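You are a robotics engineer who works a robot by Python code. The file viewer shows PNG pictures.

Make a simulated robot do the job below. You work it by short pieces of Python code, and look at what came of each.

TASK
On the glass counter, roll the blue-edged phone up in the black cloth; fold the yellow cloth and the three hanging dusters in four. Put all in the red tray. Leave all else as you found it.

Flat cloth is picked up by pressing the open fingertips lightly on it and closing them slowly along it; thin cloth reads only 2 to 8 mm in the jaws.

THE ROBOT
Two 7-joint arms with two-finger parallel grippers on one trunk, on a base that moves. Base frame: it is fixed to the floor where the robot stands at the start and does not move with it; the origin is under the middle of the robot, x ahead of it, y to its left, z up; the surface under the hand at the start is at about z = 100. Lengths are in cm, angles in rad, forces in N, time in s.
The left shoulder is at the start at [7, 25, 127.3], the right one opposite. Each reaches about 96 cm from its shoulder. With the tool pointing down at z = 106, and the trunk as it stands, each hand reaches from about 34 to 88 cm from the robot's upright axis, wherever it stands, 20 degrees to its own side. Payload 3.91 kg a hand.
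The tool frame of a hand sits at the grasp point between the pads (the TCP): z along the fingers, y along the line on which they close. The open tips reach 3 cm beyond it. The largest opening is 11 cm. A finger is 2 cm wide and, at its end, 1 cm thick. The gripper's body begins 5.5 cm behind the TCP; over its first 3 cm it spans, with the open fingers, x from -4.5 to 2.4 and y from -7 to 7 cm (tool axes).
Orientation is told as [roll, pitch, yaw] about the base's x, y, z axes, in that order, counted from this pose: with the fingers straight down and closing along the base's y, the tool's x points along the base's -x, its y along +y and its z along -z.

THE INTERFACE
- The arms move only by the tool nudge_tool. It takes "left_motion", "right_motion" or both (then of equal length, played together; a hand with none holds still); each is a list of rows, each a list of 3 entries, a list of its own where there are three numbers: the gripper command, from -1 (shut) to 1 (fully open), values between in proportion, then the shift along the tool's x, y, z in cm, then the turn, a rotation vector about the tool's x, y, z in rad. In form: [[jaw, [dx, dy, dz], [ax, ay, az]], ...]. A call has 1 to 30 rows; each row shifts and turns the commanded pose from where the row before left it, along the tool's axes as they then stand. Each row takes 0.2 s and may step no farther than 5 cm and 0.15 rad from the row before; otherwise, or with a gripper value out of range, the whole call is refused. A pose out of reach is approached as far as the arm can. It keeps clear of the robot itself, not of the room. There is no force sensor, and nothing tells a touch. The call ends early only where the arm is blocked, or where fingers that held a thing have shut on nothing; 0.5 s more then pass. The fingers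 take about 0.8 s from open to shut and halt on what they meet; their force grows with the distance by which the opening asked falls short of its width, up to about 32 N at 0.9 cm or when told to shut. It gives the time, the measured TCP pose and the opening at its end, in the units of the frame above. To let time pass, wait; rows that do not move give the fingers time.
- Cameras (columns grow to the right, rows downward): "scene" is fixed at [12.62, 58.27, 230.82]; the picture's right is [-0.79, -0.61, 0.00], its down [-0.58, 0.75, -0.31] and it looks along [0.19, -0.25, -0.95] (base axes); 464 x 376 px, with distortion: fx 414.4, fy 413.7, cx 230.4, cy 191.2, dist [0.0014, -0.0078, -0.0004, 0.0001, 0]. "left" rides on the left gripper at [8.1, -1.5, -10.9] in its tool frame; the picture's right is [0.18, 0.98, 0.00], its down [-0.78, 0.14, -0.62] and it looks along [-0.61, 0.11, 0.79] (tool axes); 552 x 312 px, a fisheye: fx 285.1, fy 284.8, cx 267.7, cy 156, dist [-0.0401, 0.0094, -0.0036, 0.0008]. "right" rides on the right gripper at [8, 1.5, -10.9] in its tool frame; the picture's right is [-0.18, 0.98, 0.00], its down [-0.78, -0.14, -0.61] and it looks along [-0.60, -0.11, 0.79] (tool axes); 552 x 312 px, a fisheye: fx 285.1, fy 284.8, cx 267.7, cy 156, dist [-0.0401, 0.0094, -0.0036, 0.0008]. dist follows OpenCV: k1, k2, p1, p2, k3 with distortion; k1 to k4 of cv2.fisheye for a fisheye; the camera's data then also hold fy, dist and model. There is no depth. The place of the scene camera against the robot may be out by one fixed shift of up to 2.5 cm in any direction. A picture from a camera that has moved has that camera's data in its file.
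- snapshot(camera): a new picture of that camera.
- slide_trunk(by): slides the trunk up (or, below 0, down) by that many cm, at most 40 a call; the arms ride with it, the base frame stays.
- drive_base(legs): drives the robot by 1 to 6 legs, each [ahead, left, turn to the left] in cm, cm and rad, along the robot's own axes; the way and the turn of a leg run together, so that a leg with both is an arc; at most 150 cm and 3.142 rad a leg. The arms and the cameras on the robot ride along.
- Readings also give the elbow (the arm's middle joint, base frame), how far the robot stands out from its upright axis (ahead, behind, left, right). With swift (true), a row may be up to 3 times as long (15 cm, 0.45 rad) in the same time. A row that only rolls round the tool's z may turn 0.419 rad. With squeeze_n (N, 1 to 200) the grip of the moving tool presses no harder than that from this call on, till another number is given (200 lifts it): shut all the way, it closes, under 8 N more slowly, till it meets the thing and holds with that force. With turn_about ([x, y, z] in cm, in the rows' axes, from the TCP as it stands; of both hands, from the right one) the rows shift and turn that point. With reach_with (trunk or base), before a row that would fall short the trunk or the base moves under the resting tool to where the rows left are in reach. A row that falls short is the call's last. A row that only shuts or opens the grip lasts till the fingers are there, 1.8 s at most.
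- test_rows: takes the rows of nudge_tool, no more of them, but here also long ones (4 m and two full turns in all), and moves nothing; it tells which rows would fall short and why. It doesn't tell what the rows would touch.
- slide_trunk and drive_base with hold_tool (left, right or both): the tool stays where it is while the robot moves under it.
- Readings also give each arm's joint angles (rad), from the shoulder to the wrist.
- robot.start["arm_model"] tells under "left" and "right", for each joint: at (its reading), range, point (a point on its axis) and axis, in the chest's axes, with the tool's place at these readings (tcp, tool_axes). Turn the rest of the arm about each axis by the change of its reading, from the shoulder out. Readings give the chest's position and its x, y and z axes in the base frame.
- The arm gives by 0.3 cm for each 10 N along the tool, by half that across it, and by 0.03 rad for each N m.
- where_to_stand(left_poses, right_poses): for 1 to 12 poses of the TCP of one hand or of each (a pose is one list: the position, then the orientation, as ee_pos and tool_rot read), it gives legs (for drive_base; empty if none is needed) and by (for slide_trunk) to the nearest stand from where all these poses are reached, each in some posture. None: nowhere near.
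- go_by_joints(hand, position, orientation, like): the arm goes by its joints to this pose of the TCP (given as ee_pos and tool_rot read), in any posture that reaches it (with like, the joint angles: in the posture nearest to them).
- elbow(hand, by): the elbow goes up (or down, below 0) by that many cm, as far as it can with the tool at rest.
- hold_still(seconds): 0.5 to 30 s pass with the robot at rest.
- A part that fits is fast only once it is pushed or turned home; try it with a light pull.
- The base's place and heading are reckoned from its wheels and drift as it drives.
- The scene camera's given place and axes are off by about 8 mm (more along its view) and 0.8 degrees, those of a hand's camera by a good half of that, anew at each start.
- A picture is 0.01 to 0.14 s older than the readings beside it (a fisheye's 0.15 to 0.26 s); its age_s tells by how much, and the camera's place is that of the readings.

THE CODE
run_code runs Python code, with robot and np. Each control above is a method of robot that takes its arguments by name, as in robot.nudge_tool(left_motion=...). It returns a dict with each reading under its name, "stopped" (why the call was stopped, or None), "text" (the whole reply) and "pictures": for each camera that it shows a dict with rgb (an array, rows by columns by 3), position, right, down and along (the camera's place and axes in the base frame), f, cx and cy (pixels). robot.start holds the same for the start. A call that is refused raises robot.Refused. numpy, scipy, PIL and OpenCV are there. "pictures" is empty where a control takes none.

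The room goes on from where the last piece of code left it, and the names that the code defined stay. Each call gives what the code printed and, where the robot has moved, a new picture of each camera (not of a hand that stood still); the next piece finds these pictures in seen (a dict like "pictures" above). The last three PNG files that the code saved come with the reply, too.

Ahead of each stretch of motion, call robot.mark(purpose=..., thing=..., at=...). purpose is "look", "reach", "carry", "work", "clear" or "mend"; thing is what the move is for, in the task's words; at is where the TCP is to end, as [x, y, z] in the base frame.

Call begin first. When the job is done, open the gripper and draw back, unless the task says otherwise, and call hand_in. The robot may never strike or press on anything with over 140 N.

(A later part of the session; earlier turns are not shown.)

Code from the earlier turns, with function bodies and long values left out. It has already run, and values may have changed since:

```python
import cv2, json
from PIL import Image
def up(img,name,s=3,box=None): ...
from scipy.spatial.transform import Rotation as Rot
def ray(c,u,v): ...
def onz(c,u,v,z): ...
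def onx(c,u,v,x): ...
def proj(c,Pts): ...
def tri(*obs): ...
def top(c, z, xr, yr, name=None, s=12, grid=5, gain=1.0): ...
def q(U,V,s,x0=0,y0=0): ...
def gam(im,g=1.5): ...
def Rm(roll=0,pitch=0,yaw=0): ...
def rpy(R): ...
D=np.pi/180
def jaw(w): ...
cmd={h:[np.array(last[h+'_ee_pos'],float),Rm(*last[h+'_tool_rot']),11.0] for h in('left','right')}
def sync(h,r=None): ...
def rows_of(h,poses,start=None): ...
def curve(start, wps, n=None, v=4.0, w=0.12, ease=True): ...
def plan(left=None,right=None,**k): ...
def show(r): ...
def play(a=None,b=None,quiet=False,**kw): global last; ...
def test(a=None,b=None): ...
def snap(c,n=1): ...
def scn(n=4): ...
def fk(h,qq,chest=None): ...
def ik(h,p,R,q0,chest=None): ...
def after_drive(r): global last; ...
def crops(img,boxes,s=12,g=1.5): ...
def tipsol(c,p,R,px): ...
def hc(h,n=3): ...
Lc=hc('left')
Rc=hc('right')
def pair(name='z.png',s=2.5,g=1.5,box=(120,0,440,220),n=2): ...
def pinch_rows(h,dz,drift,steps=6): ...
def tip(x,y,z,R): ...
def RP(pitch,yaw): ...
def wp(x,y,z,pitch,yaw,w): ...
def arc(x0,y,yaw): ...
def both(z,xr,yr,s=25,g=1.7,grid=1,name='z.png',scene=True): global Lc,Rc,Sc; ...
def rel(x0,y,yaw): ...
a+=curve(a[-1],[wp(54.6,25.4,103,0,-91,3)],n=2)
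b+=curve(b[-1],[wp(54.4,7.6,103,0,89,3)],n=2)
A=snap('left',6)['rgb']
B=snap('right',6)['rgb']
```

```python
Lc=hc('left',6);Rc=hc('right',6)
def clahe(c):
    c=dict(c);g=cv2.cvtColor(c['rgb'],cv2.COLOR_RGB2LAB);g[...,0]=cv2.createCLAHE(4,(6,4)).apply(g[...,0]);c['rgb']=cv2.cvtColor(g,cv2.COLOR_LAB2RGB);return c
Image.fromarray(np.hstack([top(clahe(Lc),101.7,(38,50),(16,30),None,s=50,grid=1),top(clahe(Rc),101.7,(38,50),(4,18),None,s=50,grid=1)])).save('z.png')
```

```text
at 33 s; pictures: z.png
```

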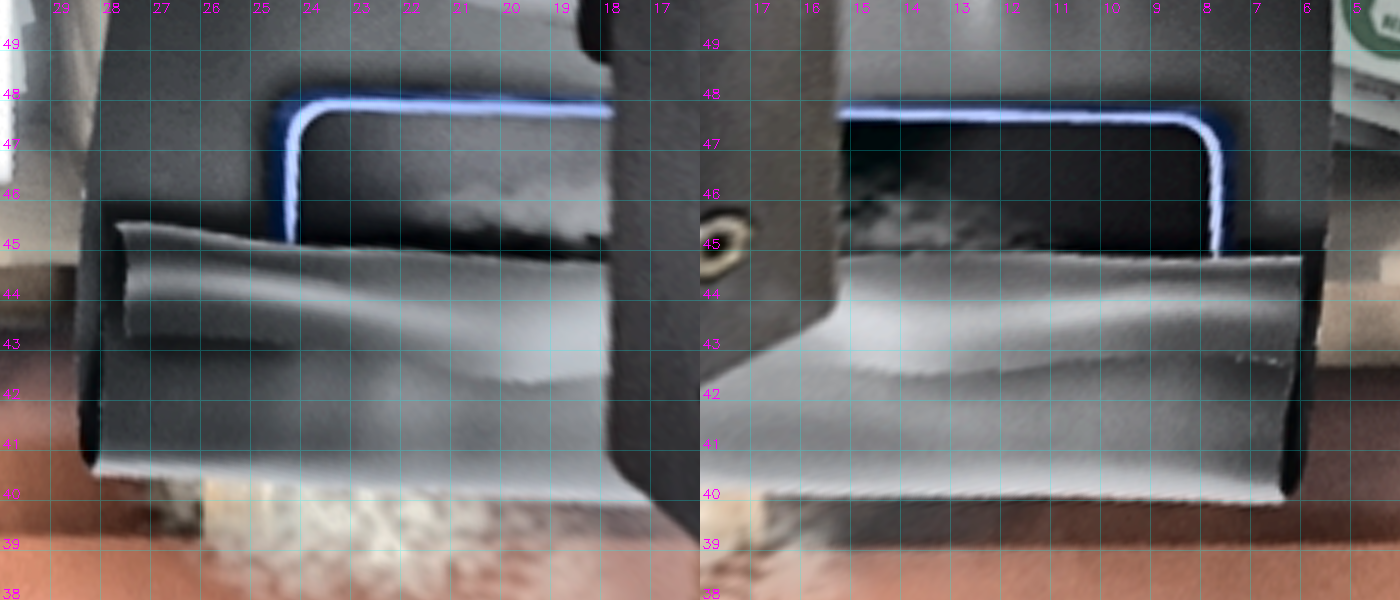

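```python
robot.mark(purpose='work',thing='black cloth',at=[52,10.2,104.6])
a,b=plan(left=[wp(47.2,22.6,103.3,0,-91,6),wp(46.35,22.3,102.4,0,-91,6)],right=[wp(47.1,9.9,103.3,0,89,6),wp(46.25,10.2,102.4,0,89,6)],v=3)
a+=curve(a[-1],[wp(46.35,22.3,101.5,0,-91,6)],n=2);b+=curve(b[-1],[wp(46.25,10.2,101.5,0,89,6)],n=2)
test(a,b);play(a,b); pair()
```

```text
every row is in reach
left cmd [ 46.35  22.3  104.5 ] meas [46.25, 22.16, 104.56] [  0.1   0.2 -91. ] open 6.02 elb [23.2, 51.49, 124.89] q [ 1.5   0.59 -1.55  1.56  1.5  -1.55 -0.61]
right cmd [ 46.25  10.2  104.5 ] meas [46.28, 10.11, 104.49] [ 0.  -0.1 88.8] open 5.97 elb [28.3, -22.71, 123.28] q [ 1.47  0.14 -1.5   1.28  1.45 -1.59 -0.41]
t 34.8 stopped None base [-18.38, 5.9, -0.008] chest z 127.31 out [70.0, 29.0, 53.0, 36.0]
at 35 s; pictures: scene, right, left, z.png
```

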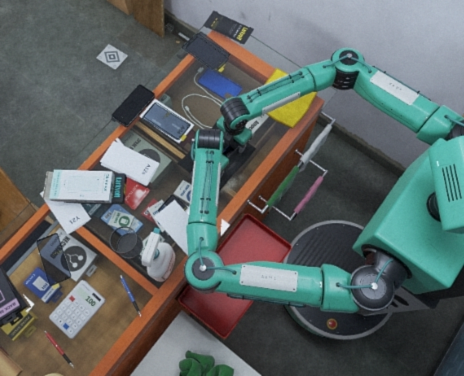

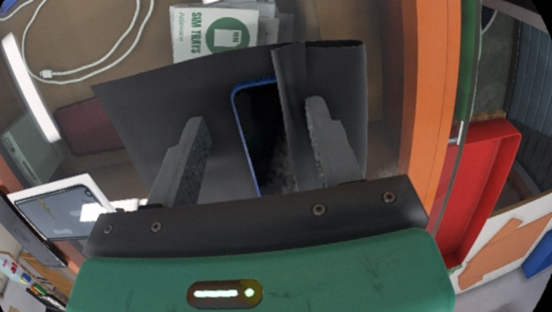

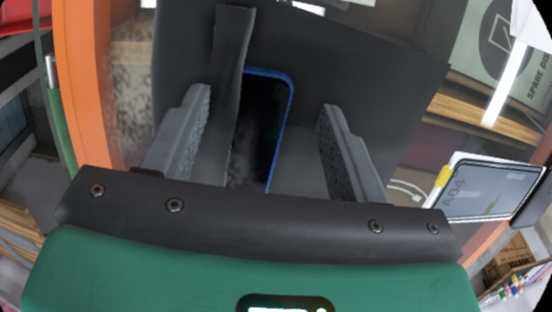

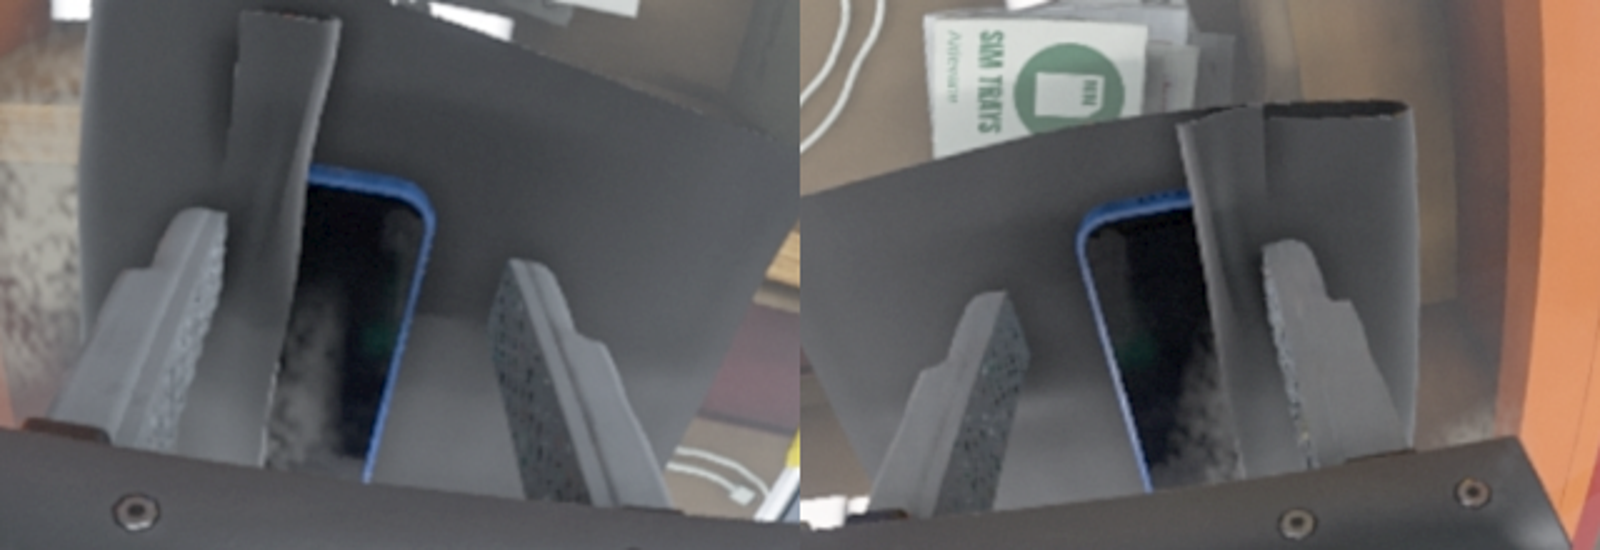

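```python
a,b=plan(left=[wp(46.5,22.3,101.43,0,-91,6),wp(49.0,22.25,101.43,0,-91,6)],right=[wp(46.4,10.2,101.38,0,89,6),wp(48.9,10.15,101.38,0,89,6)],n=5)
play(a,b); pair()
```

```text
left cmd [ 49.    22.25 104.43] meas [48.95, 22.09, 104.5] [  0.1   0.1 -91. ] open 6.02 elb [24.08, 49.91, 124.7] q [ 1.5   0.55 -1.54  1.45  1.5  -1.55 -0.68]
right cmd [ 48.9   10.15 104.38] meas [48.9, 10.08, 104.46] [ 0.3 -0.1 88.8] open 5.99 elb [28.4, -21.21, 123.39] q [ 1.47  0.1  -1.5   1.16  1.46 -1.59 -0.5 ]
t 36.2 stopped None base [-18.38, 5.9, -0.008] chest z 127.31 out [73.0, 29.0, 52.0, 34.0]
at 36 s; pictures: scene, right, left, z.png
```

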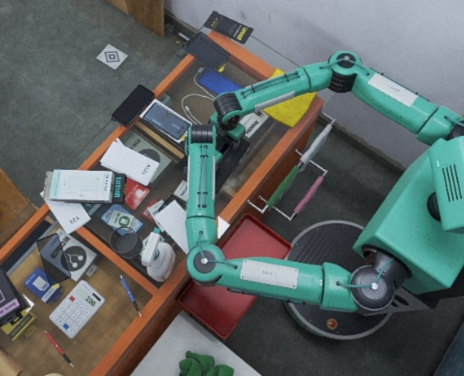

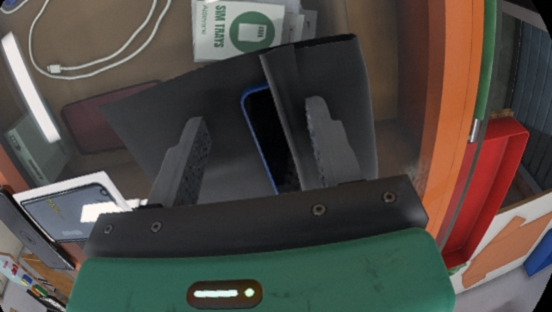

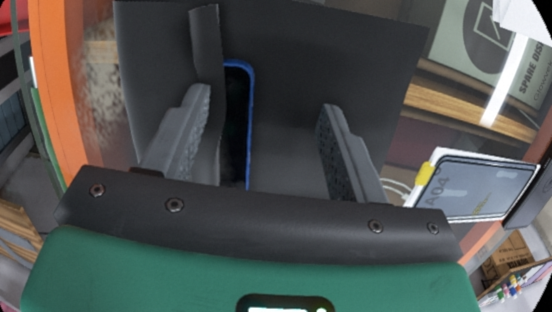

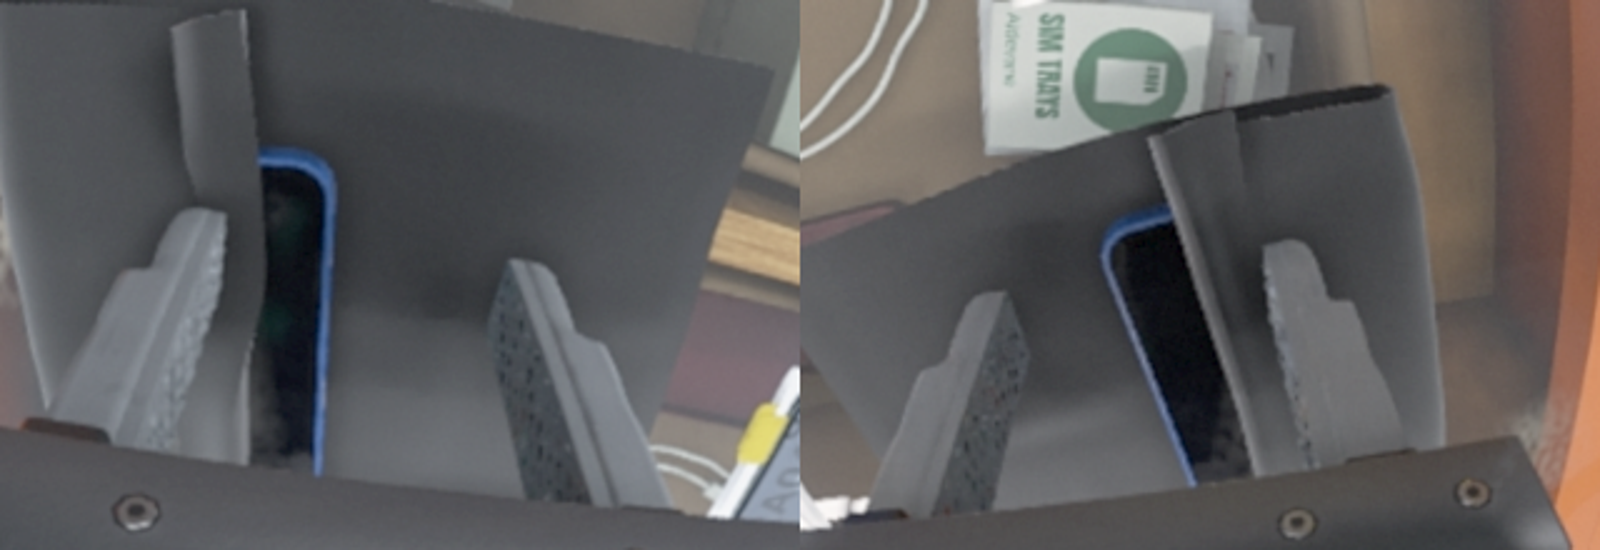

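```python
Lc=hc('left',5);Rc=hc('right',5);Sc=scn(6)
Image.fromarray(np.hstack([top(clahe(Lc),101.5,(36,62),(12,32),None,s=35,grid=1),top(clahe(Rc),101.5,(36,62),(2,22),None,s=35,grid=1)])).save('z.png')
```

```text
at 36 s; pictures: z.png
```

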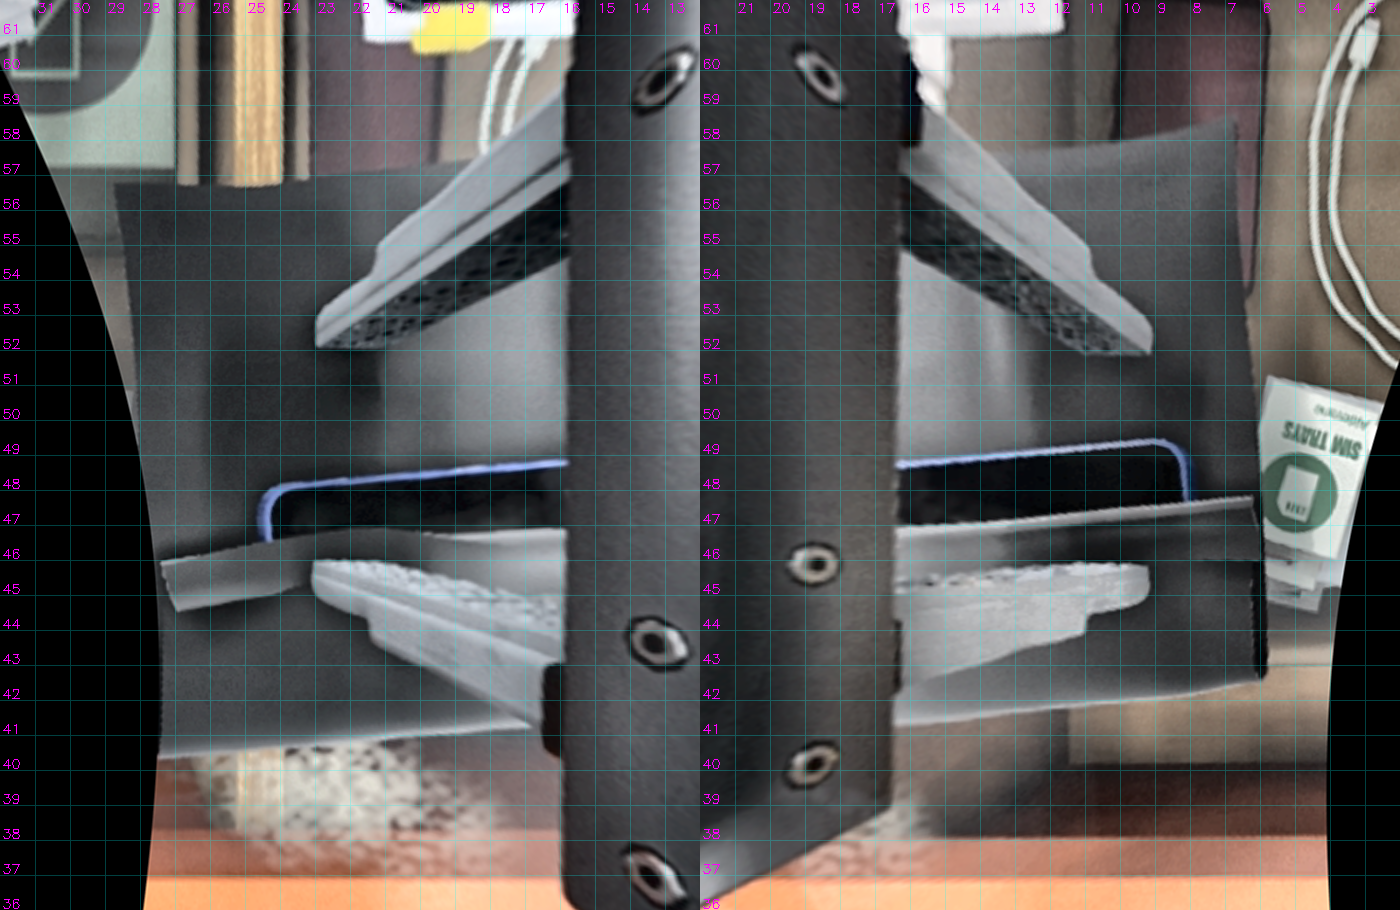

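```python
a,b=plan(left=[wp(51.8,22.3,101.45,0,-91,6)],right=[wp(49.1,10.2,101.44,0,89,6),wp(51.0,10.3,101.44,0,89,6)],n=6)
play(a,b,quiet=True)
robot.mark(purpose='reach',thing='black cloth',at=[57,8.5,103.3])
a,b=plan(left=[wp(52.3,22.6,102.8,0,-91,5.5),wp(55.6,26.3,102.8,0,-88,2.2)],right=[wp(51.6,10.2,102.8,0,89,5.5),wp(57.2,8.6,102.8,0,92,2.2)],v=2.5)
play(a,b)
Lc=hc('left',5);Rc=hc('right',5)
Image.fromarray(np.hstack([top(clahe(Lc),100.5,(38,64),(12,32),None,s=35,grid=1),top(clahe(Rc),100.5,(38,64),(2,22),None,s=35,grid=1)])).save('z.png')
```

```text
left cmd [ 55.6  26.3 105.8] meas [55.49, 26.18, 105.86] [  0.1   0.  -88.1] open 2.21 elb [25.11, 48.09, 125.61] q [ 1.52  0.5  -1.54  1.18  1.52 -1.56 -0.85]
right cmd [ 57.2   8.6 105.8] meas [57.19, 8.62, 105.85] [ 0.1  0.1 92. ] open 2.16 elb [28.41, -15.59, 124.99] q [ 1.51 -0.04 -1.48  0.73  1.46 -1.58 -0.84]
t 39.8 stopped None base [-18.38, 5.9, -0.008] chest z 127.3 out [81.0, 29.0, 50.0, 31.0]
at 40 s; pictures: scene, right, left, z.png
```

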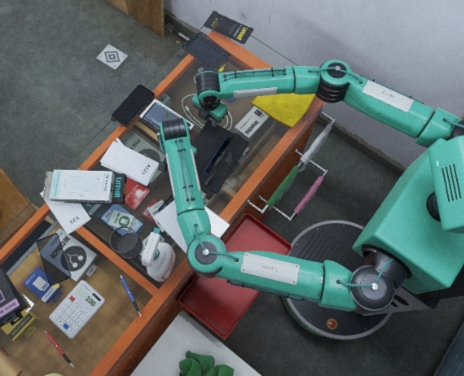

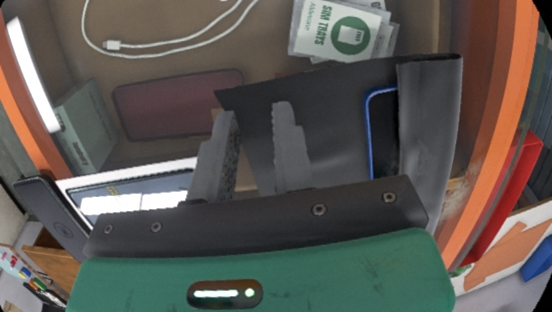

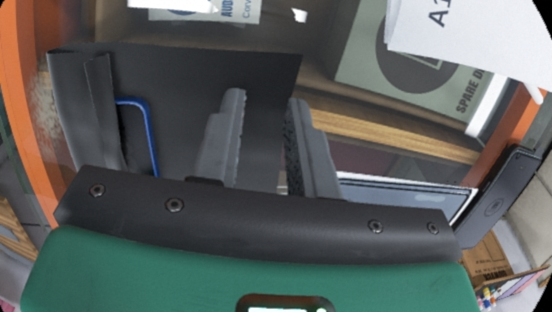

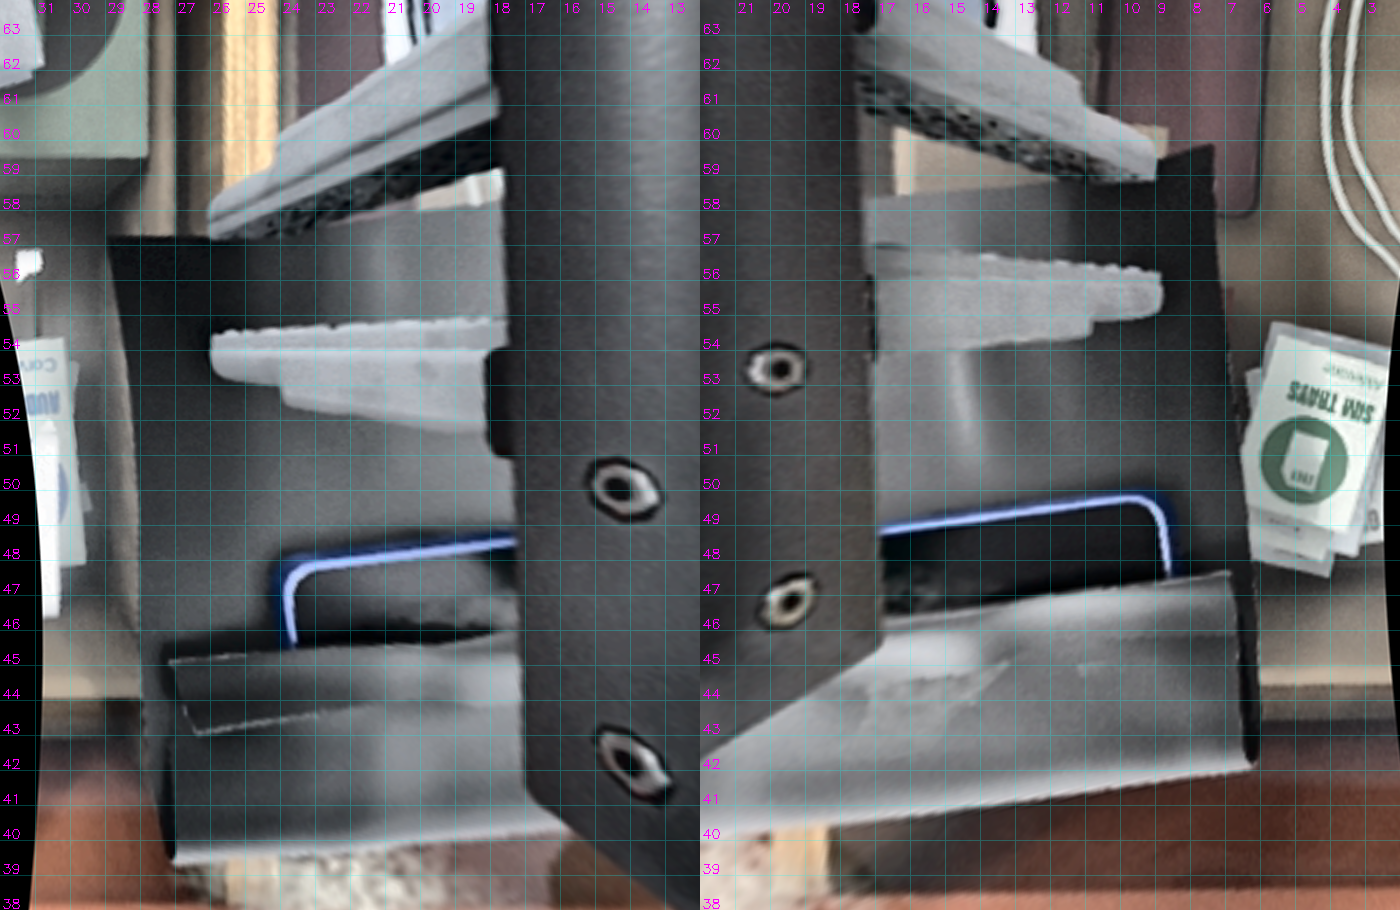

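```python
a,b=plan(left=[wp(55.9,26.95,101.3,0,-86,2.1)],right=[wp(58.1,9.2,101.3,0,98,2.1)],n=2)
a+=curve(a[-1],[wp(55.9,26.95,100.4,0,-86,2.1)],n=2);b+=curve(b[-1],[wp(58.1,9.2,100.4,0,98,2.1)],n=2)
play(a,b); pair(s=4,box=(170,50,370,190))
```

```text
left cmd [ 55.9   26.95 103.4 ] meas [55.83, 26.77, 103.53] [ -0.1  -0.2 -86.1] open 1.92 elb [24.98, 48.0, 124.39] q [ 1.49  0.5  -1.54  1.16  1.51 -1.53 -0.83]
right cmd [ 58.1   9.2 103.4] meas [58.16, 9.24, 103.54] [ 0.1  0.  97.9] open 2.16 elb [28.11, -13.19, 123.88] q [ 1.48 -0.1  -1.48  0.61  1.44 -1.55 -1.  ]
t 41.3 stopped None base [-18.38, 5.9, -0.008] chest z 127.31 out [82.0, 29.0, 50.0, 31.0]
at 41 s; pictures: scene, right, left, z.png
```

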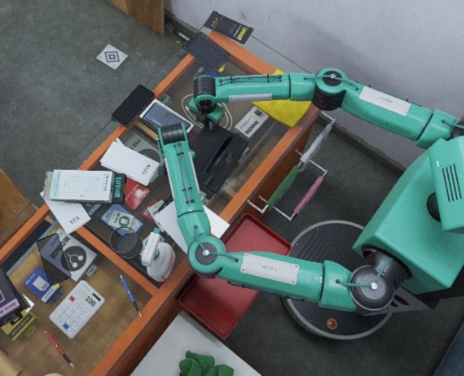

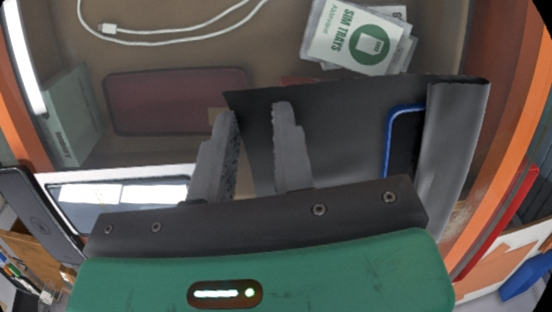

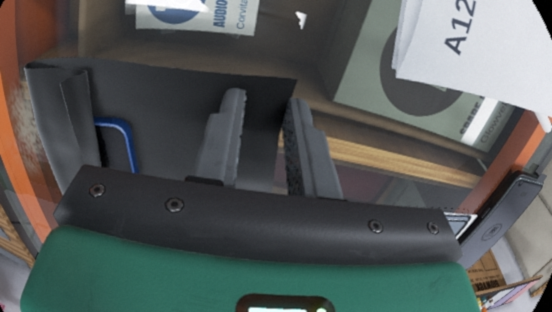

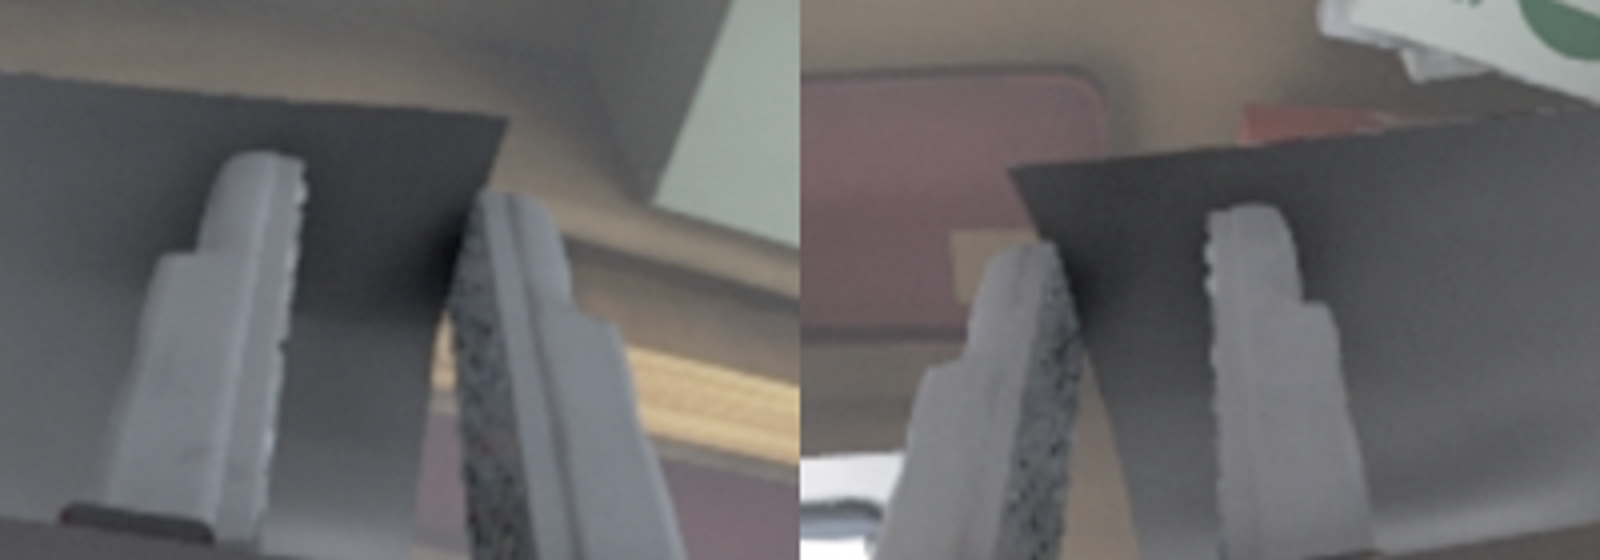

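```python
robot.mark(purpose='work',thing='black cloth',at=[57.3,9.1,103.3])
play(pinch_rows('left',-.1,[-.85,-.05,0],4),pinch_rows('right',-.1,[-.85,-.12,0],4))
pair(s=4,box=(170,50,370,190))
```

```text
left cmd [ 55.05  26.9  103.3 ] meas [55.01, 26.75, 103.52] [  0.2  -0.2 -86. ] open 0.16 elb [24.69, 48.72, 124.3] q [ 1.48  0.52 -1.54  1.2   1.5  -1.53 -0.81]
right cmd [ 57.25   9.08 103.3 ] meas [57.25, 9.14, 103.56] [-0.3 -0.1 98.1] open 0.0 elb [28.3, -14.91, 123.68] q [ 1.47 -0.06 -1.48  0.7   1.43 -1.55 -0.96]
t 42.6 stopped None base [-18.37, 5.9, -0.008] chest z 127.31 out [81.0, 29.0, 50.0, 31.0]
at 43 s; pictures: scene, right, left, z.png
```

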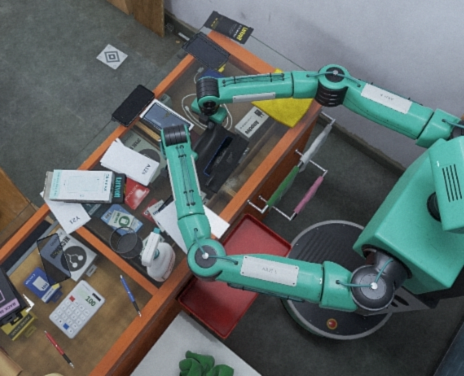

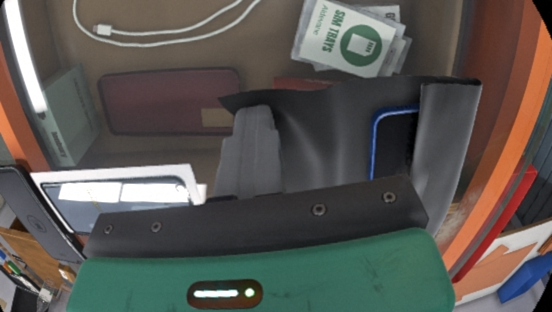

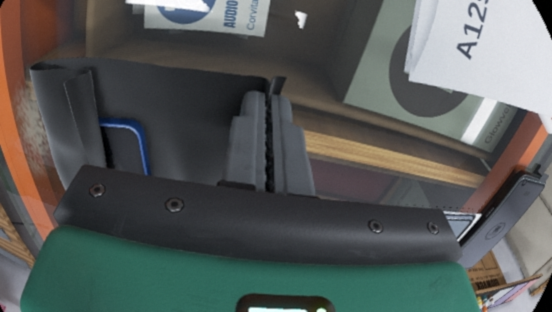

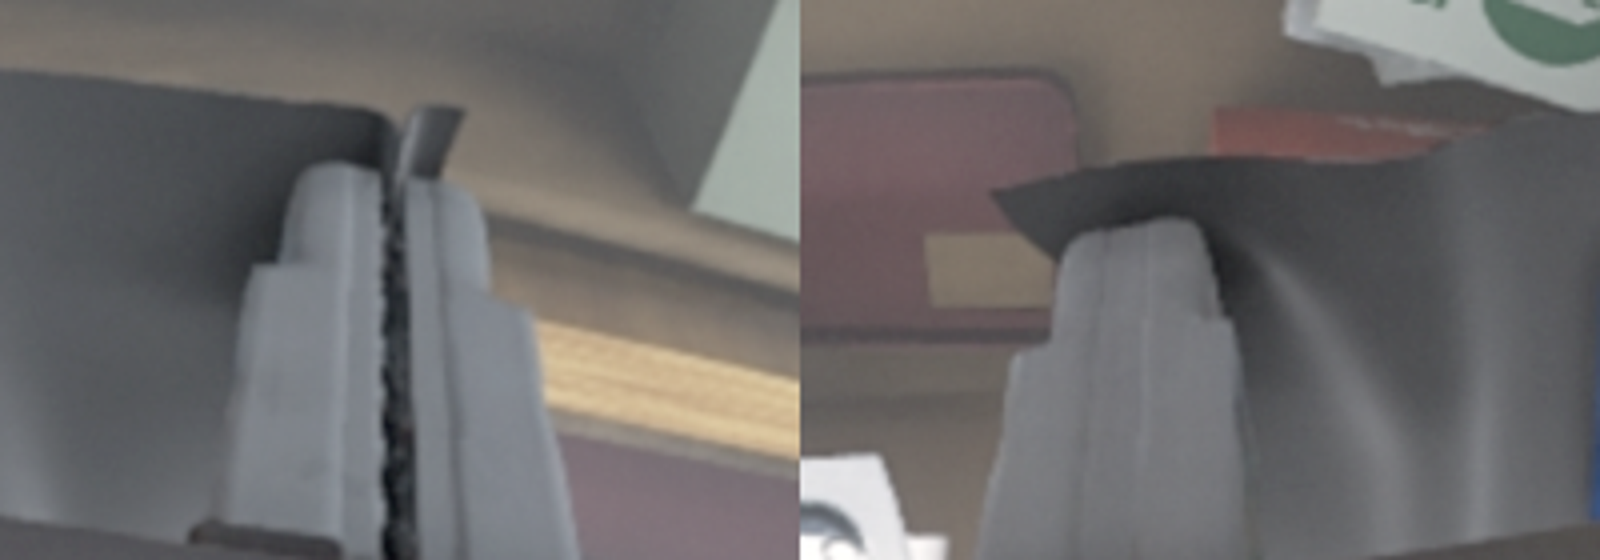

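```python
robot.mark(purpose='mend',thing='black cloth',at=[57.3,9.1,103.3])
b=[wp(57.25,9.08,101.1,0,98,0),wp(57.3,9.1,101.2,0,98,2.3),wp(57.3,9.1,101.2,0,98,2.3)]
play(None,b)
Rc=hc('right',5)
top(clahe(Rc),100.55,(44,63),(3,17),'z.png',s=50,grid=1)
```

```text
left cmd [ 55.05  26.9  103.3 ] meas [55.02, 26.75, 103.52] [  0.1  -0.2 -86. ] open 0.16 elb [24.6, 48.79, 124.31] q [ 1.48  0.52 -1.54  1.2   1.5  -1.53 -0.81]
right cmd [ 57.3   9.1 104.2] meas [57.26, 9.14, 104.19] [-0.3 -0.1 98.1] open 2.3 elb [28.3, -14.89, 123.99] q [ 1.48 -0.06 -1.48  0.71  1.43 -1.56 -0.96]
t 43.5 stopped None base [-18.38, 5.9, -0.008] chest z 127.3 out [81.0, 29.0, 50.0, 31.0]
at 44 s; pictures: scene, right, z.png
```

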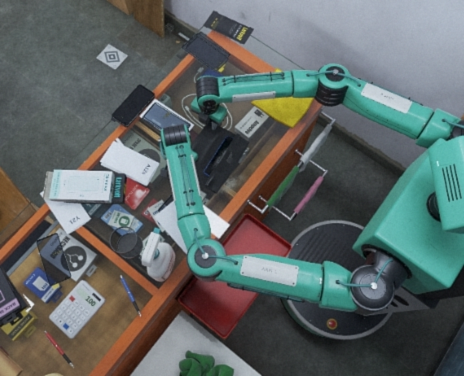

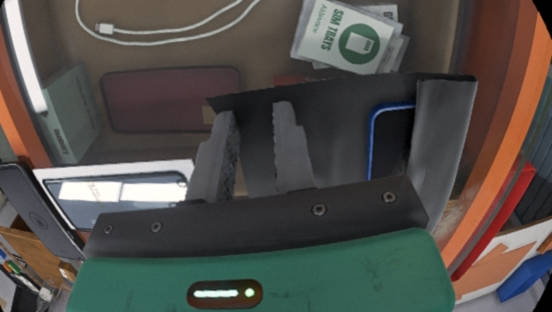

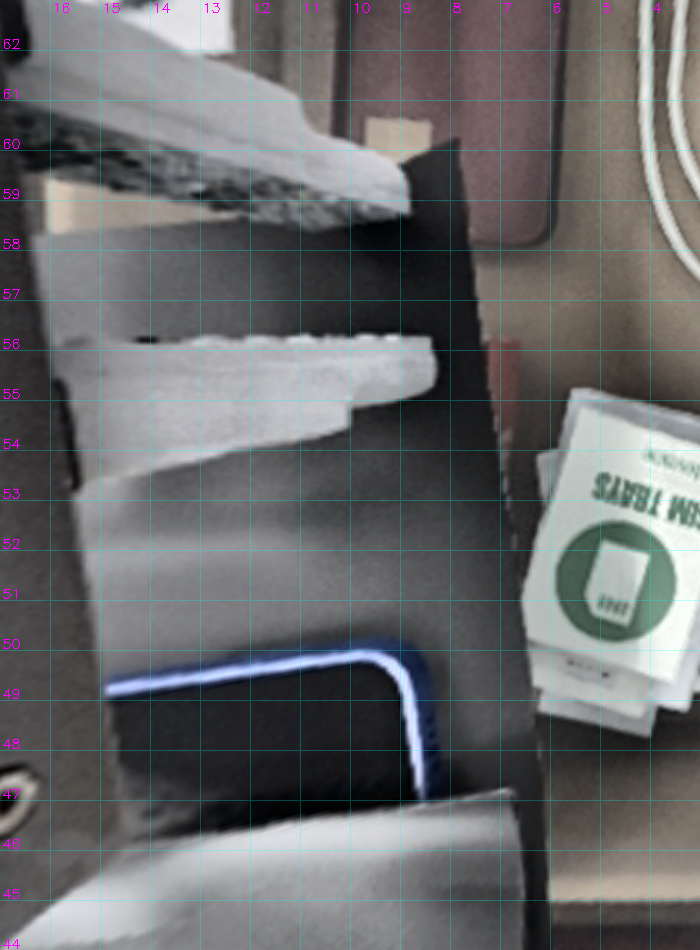

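```python
b=curve(cmd['right'],[wp(58.0,9.3,100.9,0,102,2.3),wp(58.0,9.3,100.4,0,102,2.3)],n=3)
b.append(b[-1]); st=b[-1]
sv=cmd['right'];cmd['right']=list(st); b+=pinch_rows('right',-.1,[-.9,-.2,0],4); cmd['right']=sv
play(None,b)
pair(s=4,box=(170,50,370,190))
```

```text
left cmd [ 55.05  26.9  103.3 ] meas [55.0, 26.77, 103.51] [  0.1  -0.1 -86.1] open 0.16 elb [24.69, 48.8, 124.7] q [ 1.5   0.52 -1.56  1.2   1.52 -1.52 -0.81]
right cmd [ 57.1   9.1 103.3] meas [57.15, 9.12, 103.54] [ -0.2   0.2 102.2] open 0.19 elb [28.3, -14.89, 123.99] q [ 1.48 -0.06 -1.51  0.71  1.46 -1.54 -1.02]
t 45.6 stopped None base [-18.38, 5.9, -0.008] chest z 127.24 out [81.0, 29.0, 50.0, 31.0]
at 46 s; pictures: scene, right, z.png
```

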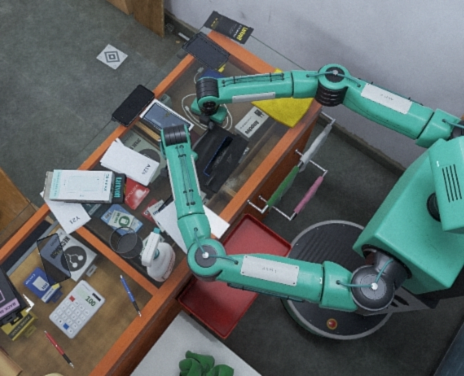

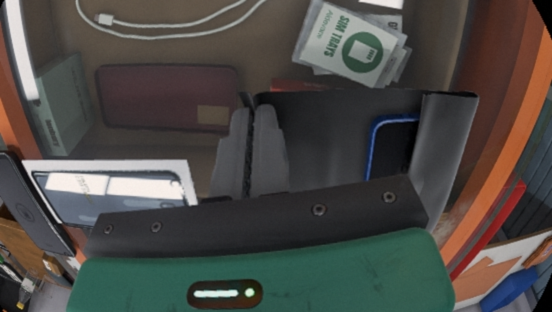

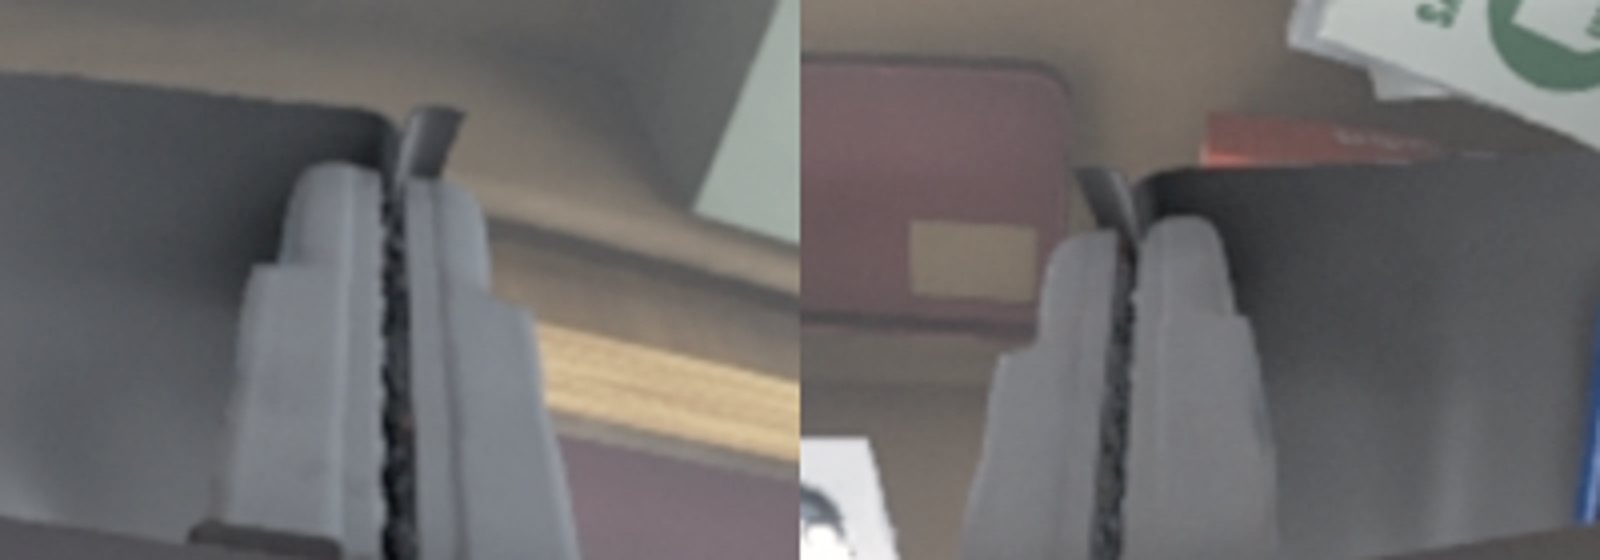

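```python
def lean(nrm,ang,yaw):
    # hand leans by ang toward the horizontal direction nrm
    ax=np.cross([0,0,1.],nrm); return Rot.from_rotvec(ax/np.linalg.norm(ax)*ang*D).as_matrix()@Rm(yaw=yaw*D)
def wl(xy,z,nrm,ang,yaw,w): R=lean(nrm,ang,yaw); return (tip(xy[0],xy[1],z,R),R,w)
robot.mark(purpose='work',thing='black cloth',at=[43.3,7.2,105.4])
N=np.array([-.99,-.136,0]);E=np.array([-.136,.99,0])
pl=np.array([55.05,26.9,0])+7.15*N; pr=np.array([57.1,9.1,0])+6.85*N
def arc2(p0,y0,y1,k,e):
    return [wl(p0+s*k*N+e*E*f,100.5+(z-100.5)*k,N,an,y0+(y1-y0)*f,0) for s,z,an,f in [(-5.6,103.8,0,.3),(-2,106.6,5,.7),(2,106.4,14,1),(4.8,104.1,22,1),(5.9,102.7,25,1)]]
a,b=plan(left=arc2(pl,-86,-82.2,1,.15),right=arc2(pr,102,97.8,.97,-.15),v=2.2)
test(a,b);play(a,b)
Lc=hc('left',5);Rc=hc('right',5)
Image.fromarray(np.hstack([top(clahe(Lc),101.3,(34,58),(12,32),None,s=35,grid=1),top(clahe(Rc),101.3,(34,58),(2,22),None,s=35,grid=1)])).save('z.png')
top(scn(6),101.3,(34,58),(0,32),'s.png',s=25,grid=2,gain=1.8)
```

```text
every row is in reach
left cmd [ 40.85  25.1  105.42] meas [40.76, 24.94, 105.5] [ 25.1   0.  -82.5] open 0.16 elb [18.41, 58.0, 125.71] q [ 1.51  0.8  -1.63  2.03  1.05 -1.42 -0.15]
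right cmd [ 43.42   7.07 105.35] meas [43.39, 7.11, 105.36] [-24.8  -0.1  97.8] open 0.19 elb [26.89, -30.21, 124.38] q [ 1.49  0.33 -1.6   1.74  1.07 -1.41 -0.26]
t 48.2 stopped None base [-18.38, 5.9, -0.008] chest z 127.46 out [64.0, 29.0, 59.0, 42.0]
at 48 s; pictures: scene, right, left, z.png, s.png
```

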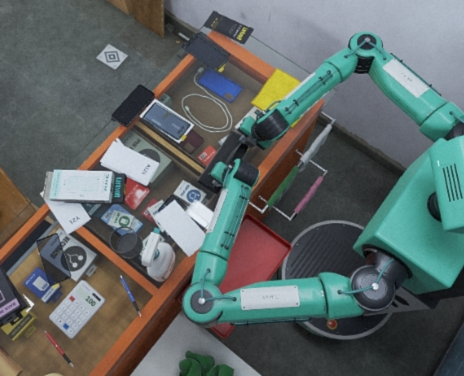

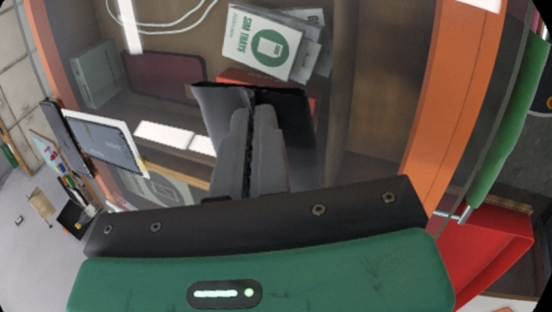

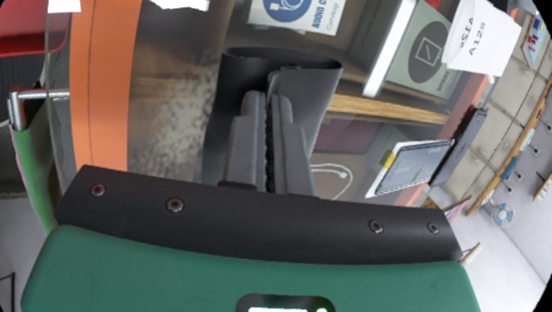

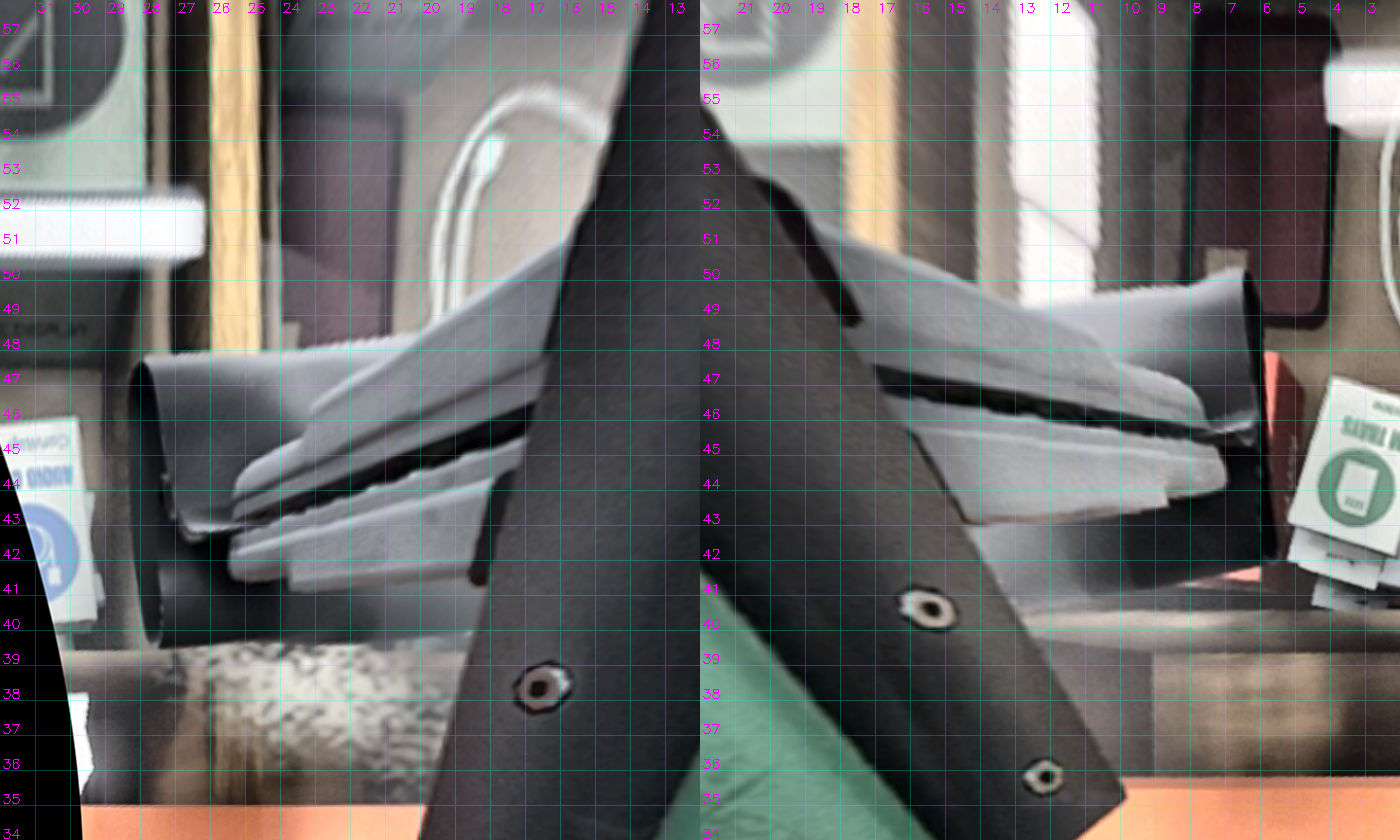

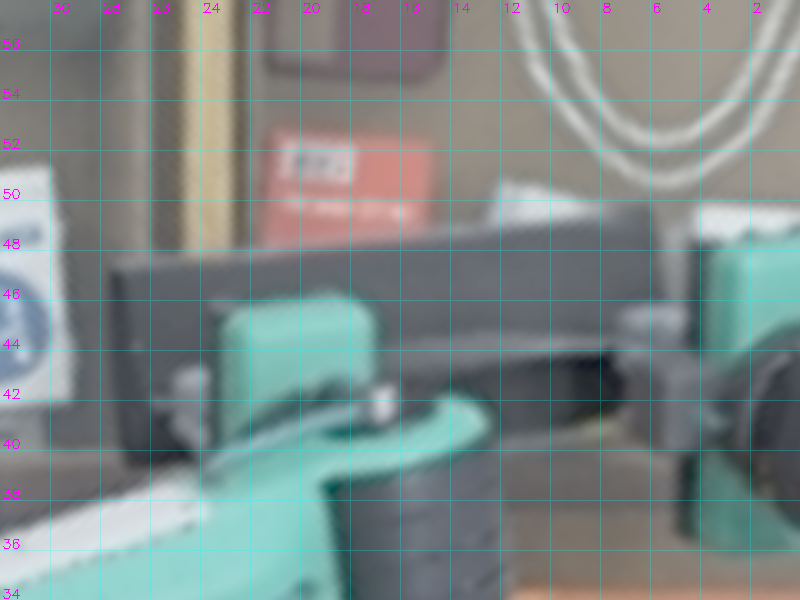

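```python
robot.mark(purpose='clear',thing='black cloth',at=[39.5,6.3,108])
def rel2(p0,yaw,s0):
    return [wl(p0+(s0+.3)*N,102.6,N,25,yaw,.6),wl(p0+(s0+.8)*N,102.55,N,23,yaw,1.3),wl(p0+(s0+1.8)*N,102.3,N,18,yaw,1.7),wl(p0+(s0+3)*N,102.2,N,12,yaw,2.2),wl(p0+(s0+4.2)*N,102.6,N,6,yaw,3),wl(p0+(s0+4.5)*N,104.5,N,0,yaw,4)]
play(rel2(pl+.15*E,-82.2,5.9),rel2(pr-.15*E,97.8,5.7))
Lc=hc('left',5);Rc=hc('right',5)
Image.fromarray(np.hstack([top(clahe(Lc),101.5,(34,56),(12,32),None,s=35,grid=1),top(clahe(Rc),101.5,(34,56),(2,22),None,s=35,grid=1)])).save('z.png')
top(clahe(scn(8)),101.5,(34,58),(0,32),'s.png',s=25,grid=2)
```

```text
left cmd [ 37.66  24.66 107.5 ] meas [37.5, 24.49, 107.57] [  0.   -0.1 -82.3] open 3.97 elb [19.29, 57.0, 126.5] q [ 1.54  0.76 -1.54  1.88  1.54 -1.58 -0.31]
right cmd [ 40.24   6.63 107.5 ] meas [40.17, 6.61, 107.49] [ 0.  -0.2 97.8] open 4.0 elb [27.5, -28.49, 125.52] q [ 1.52  0.28 -1.52  1.58  1.52 -1.61 -0.42]
t 50.2 stopped None base [-18.38, 5.9, -0.008] chest z 127.51 out [64.0, 29.0, 58.0, 41.0]
at 50 s; pictures: scene, right, left, z.png, s.png
```

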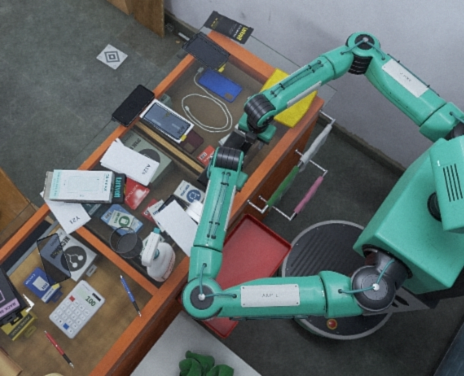

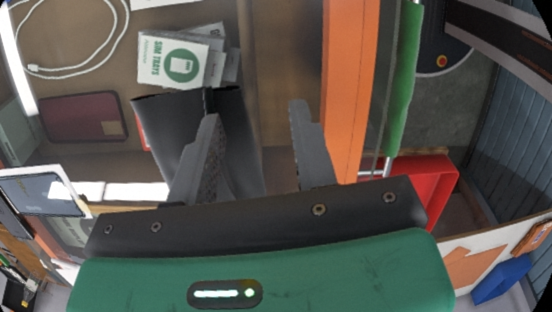

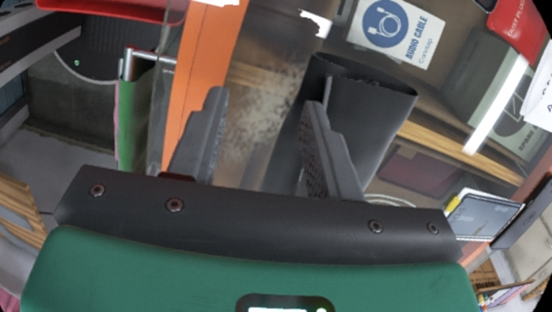

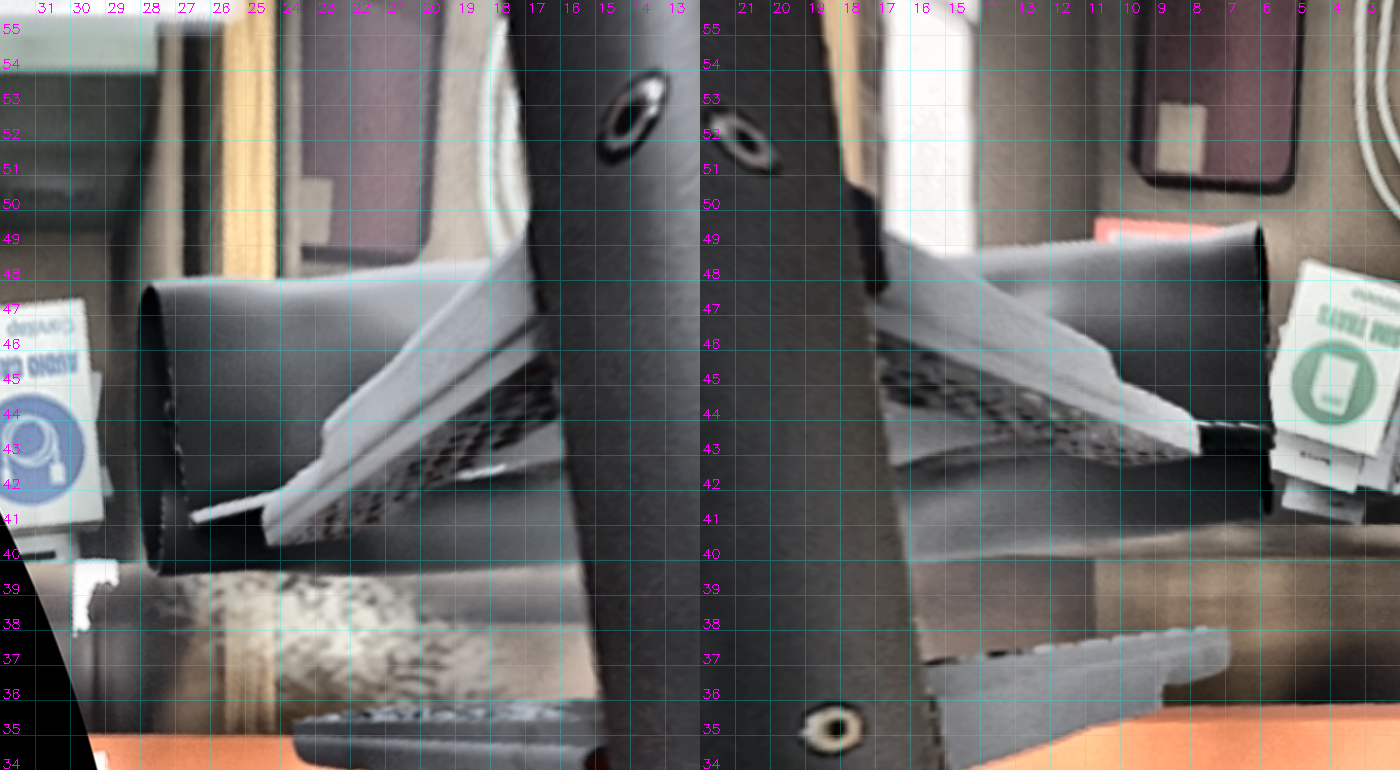

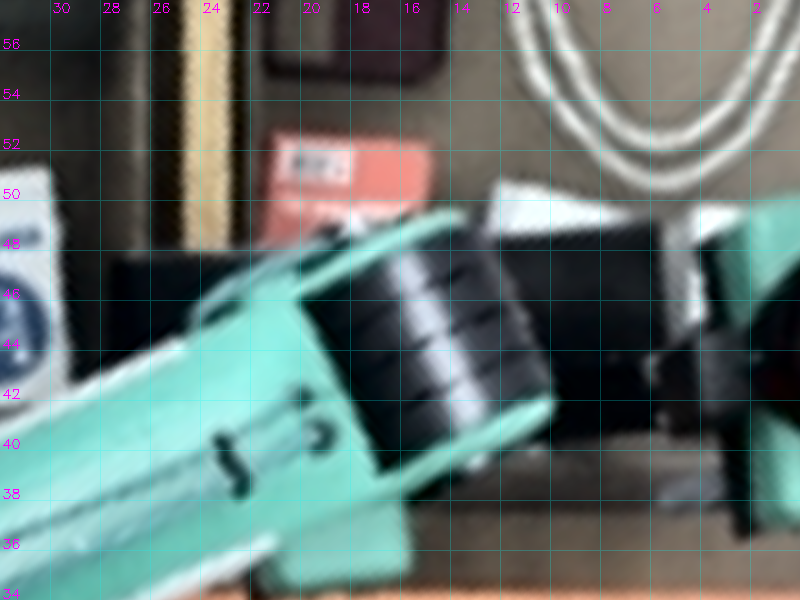

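```python
robot.mark(purpose='reach',thing='rolled-up phone',at=[44.35,16.0,103.6])
a,b=plan(left=[wp(39.5,23,105,0,-84,8),wp(44.35,16.0,104,0,-85.5,11)],right=[wp(41,-3,105.5,0,95,4),wp(43,-22.8,105,0,91,4)],v=4)
test(a,b);play(a,b)
Lc=hc('left',5);Rc=hc('right',5)
top(clahe(Lc),101.3,(34,56),(4,32),'l.png',s=35,grid=1)
top(Rc,100.6,(28,58),(-32,-4),'r.png',s=30,grid=1)
top(clahe(scn(8)),101.3,(30,58),(-30,32),'s.png',s=20,grid=2)
```

```text
every row is in reach
left cmd [ 44.35  16.   107.  ] meas [44.24, 15.84, 107.05] [  0.    0.1 -85.6] open 10.99 elb [25.18, 47.91, 126.2] q [ 1.54  0.49 -1.55  1.59  1.54 -1.58 -0.39]
right cmd [ 43.  -22.8 108. ] meas [42.99, -22.78, 107.97] [ 0.   0.1 91. ] open 4.0 elb [15.79, -48.4, 125.4] q [ 1.5   0.87 -1.47  1.7   1.52 -1.62 -0.77]
t 53.2 stopped None base [-18.38, 5.9, -0.008] chest z 127.2 out [70.0, 29.0, 49.0, 62.0]
at 53 s; pictures: scene, right, left, l.png, r.png, s.png
```

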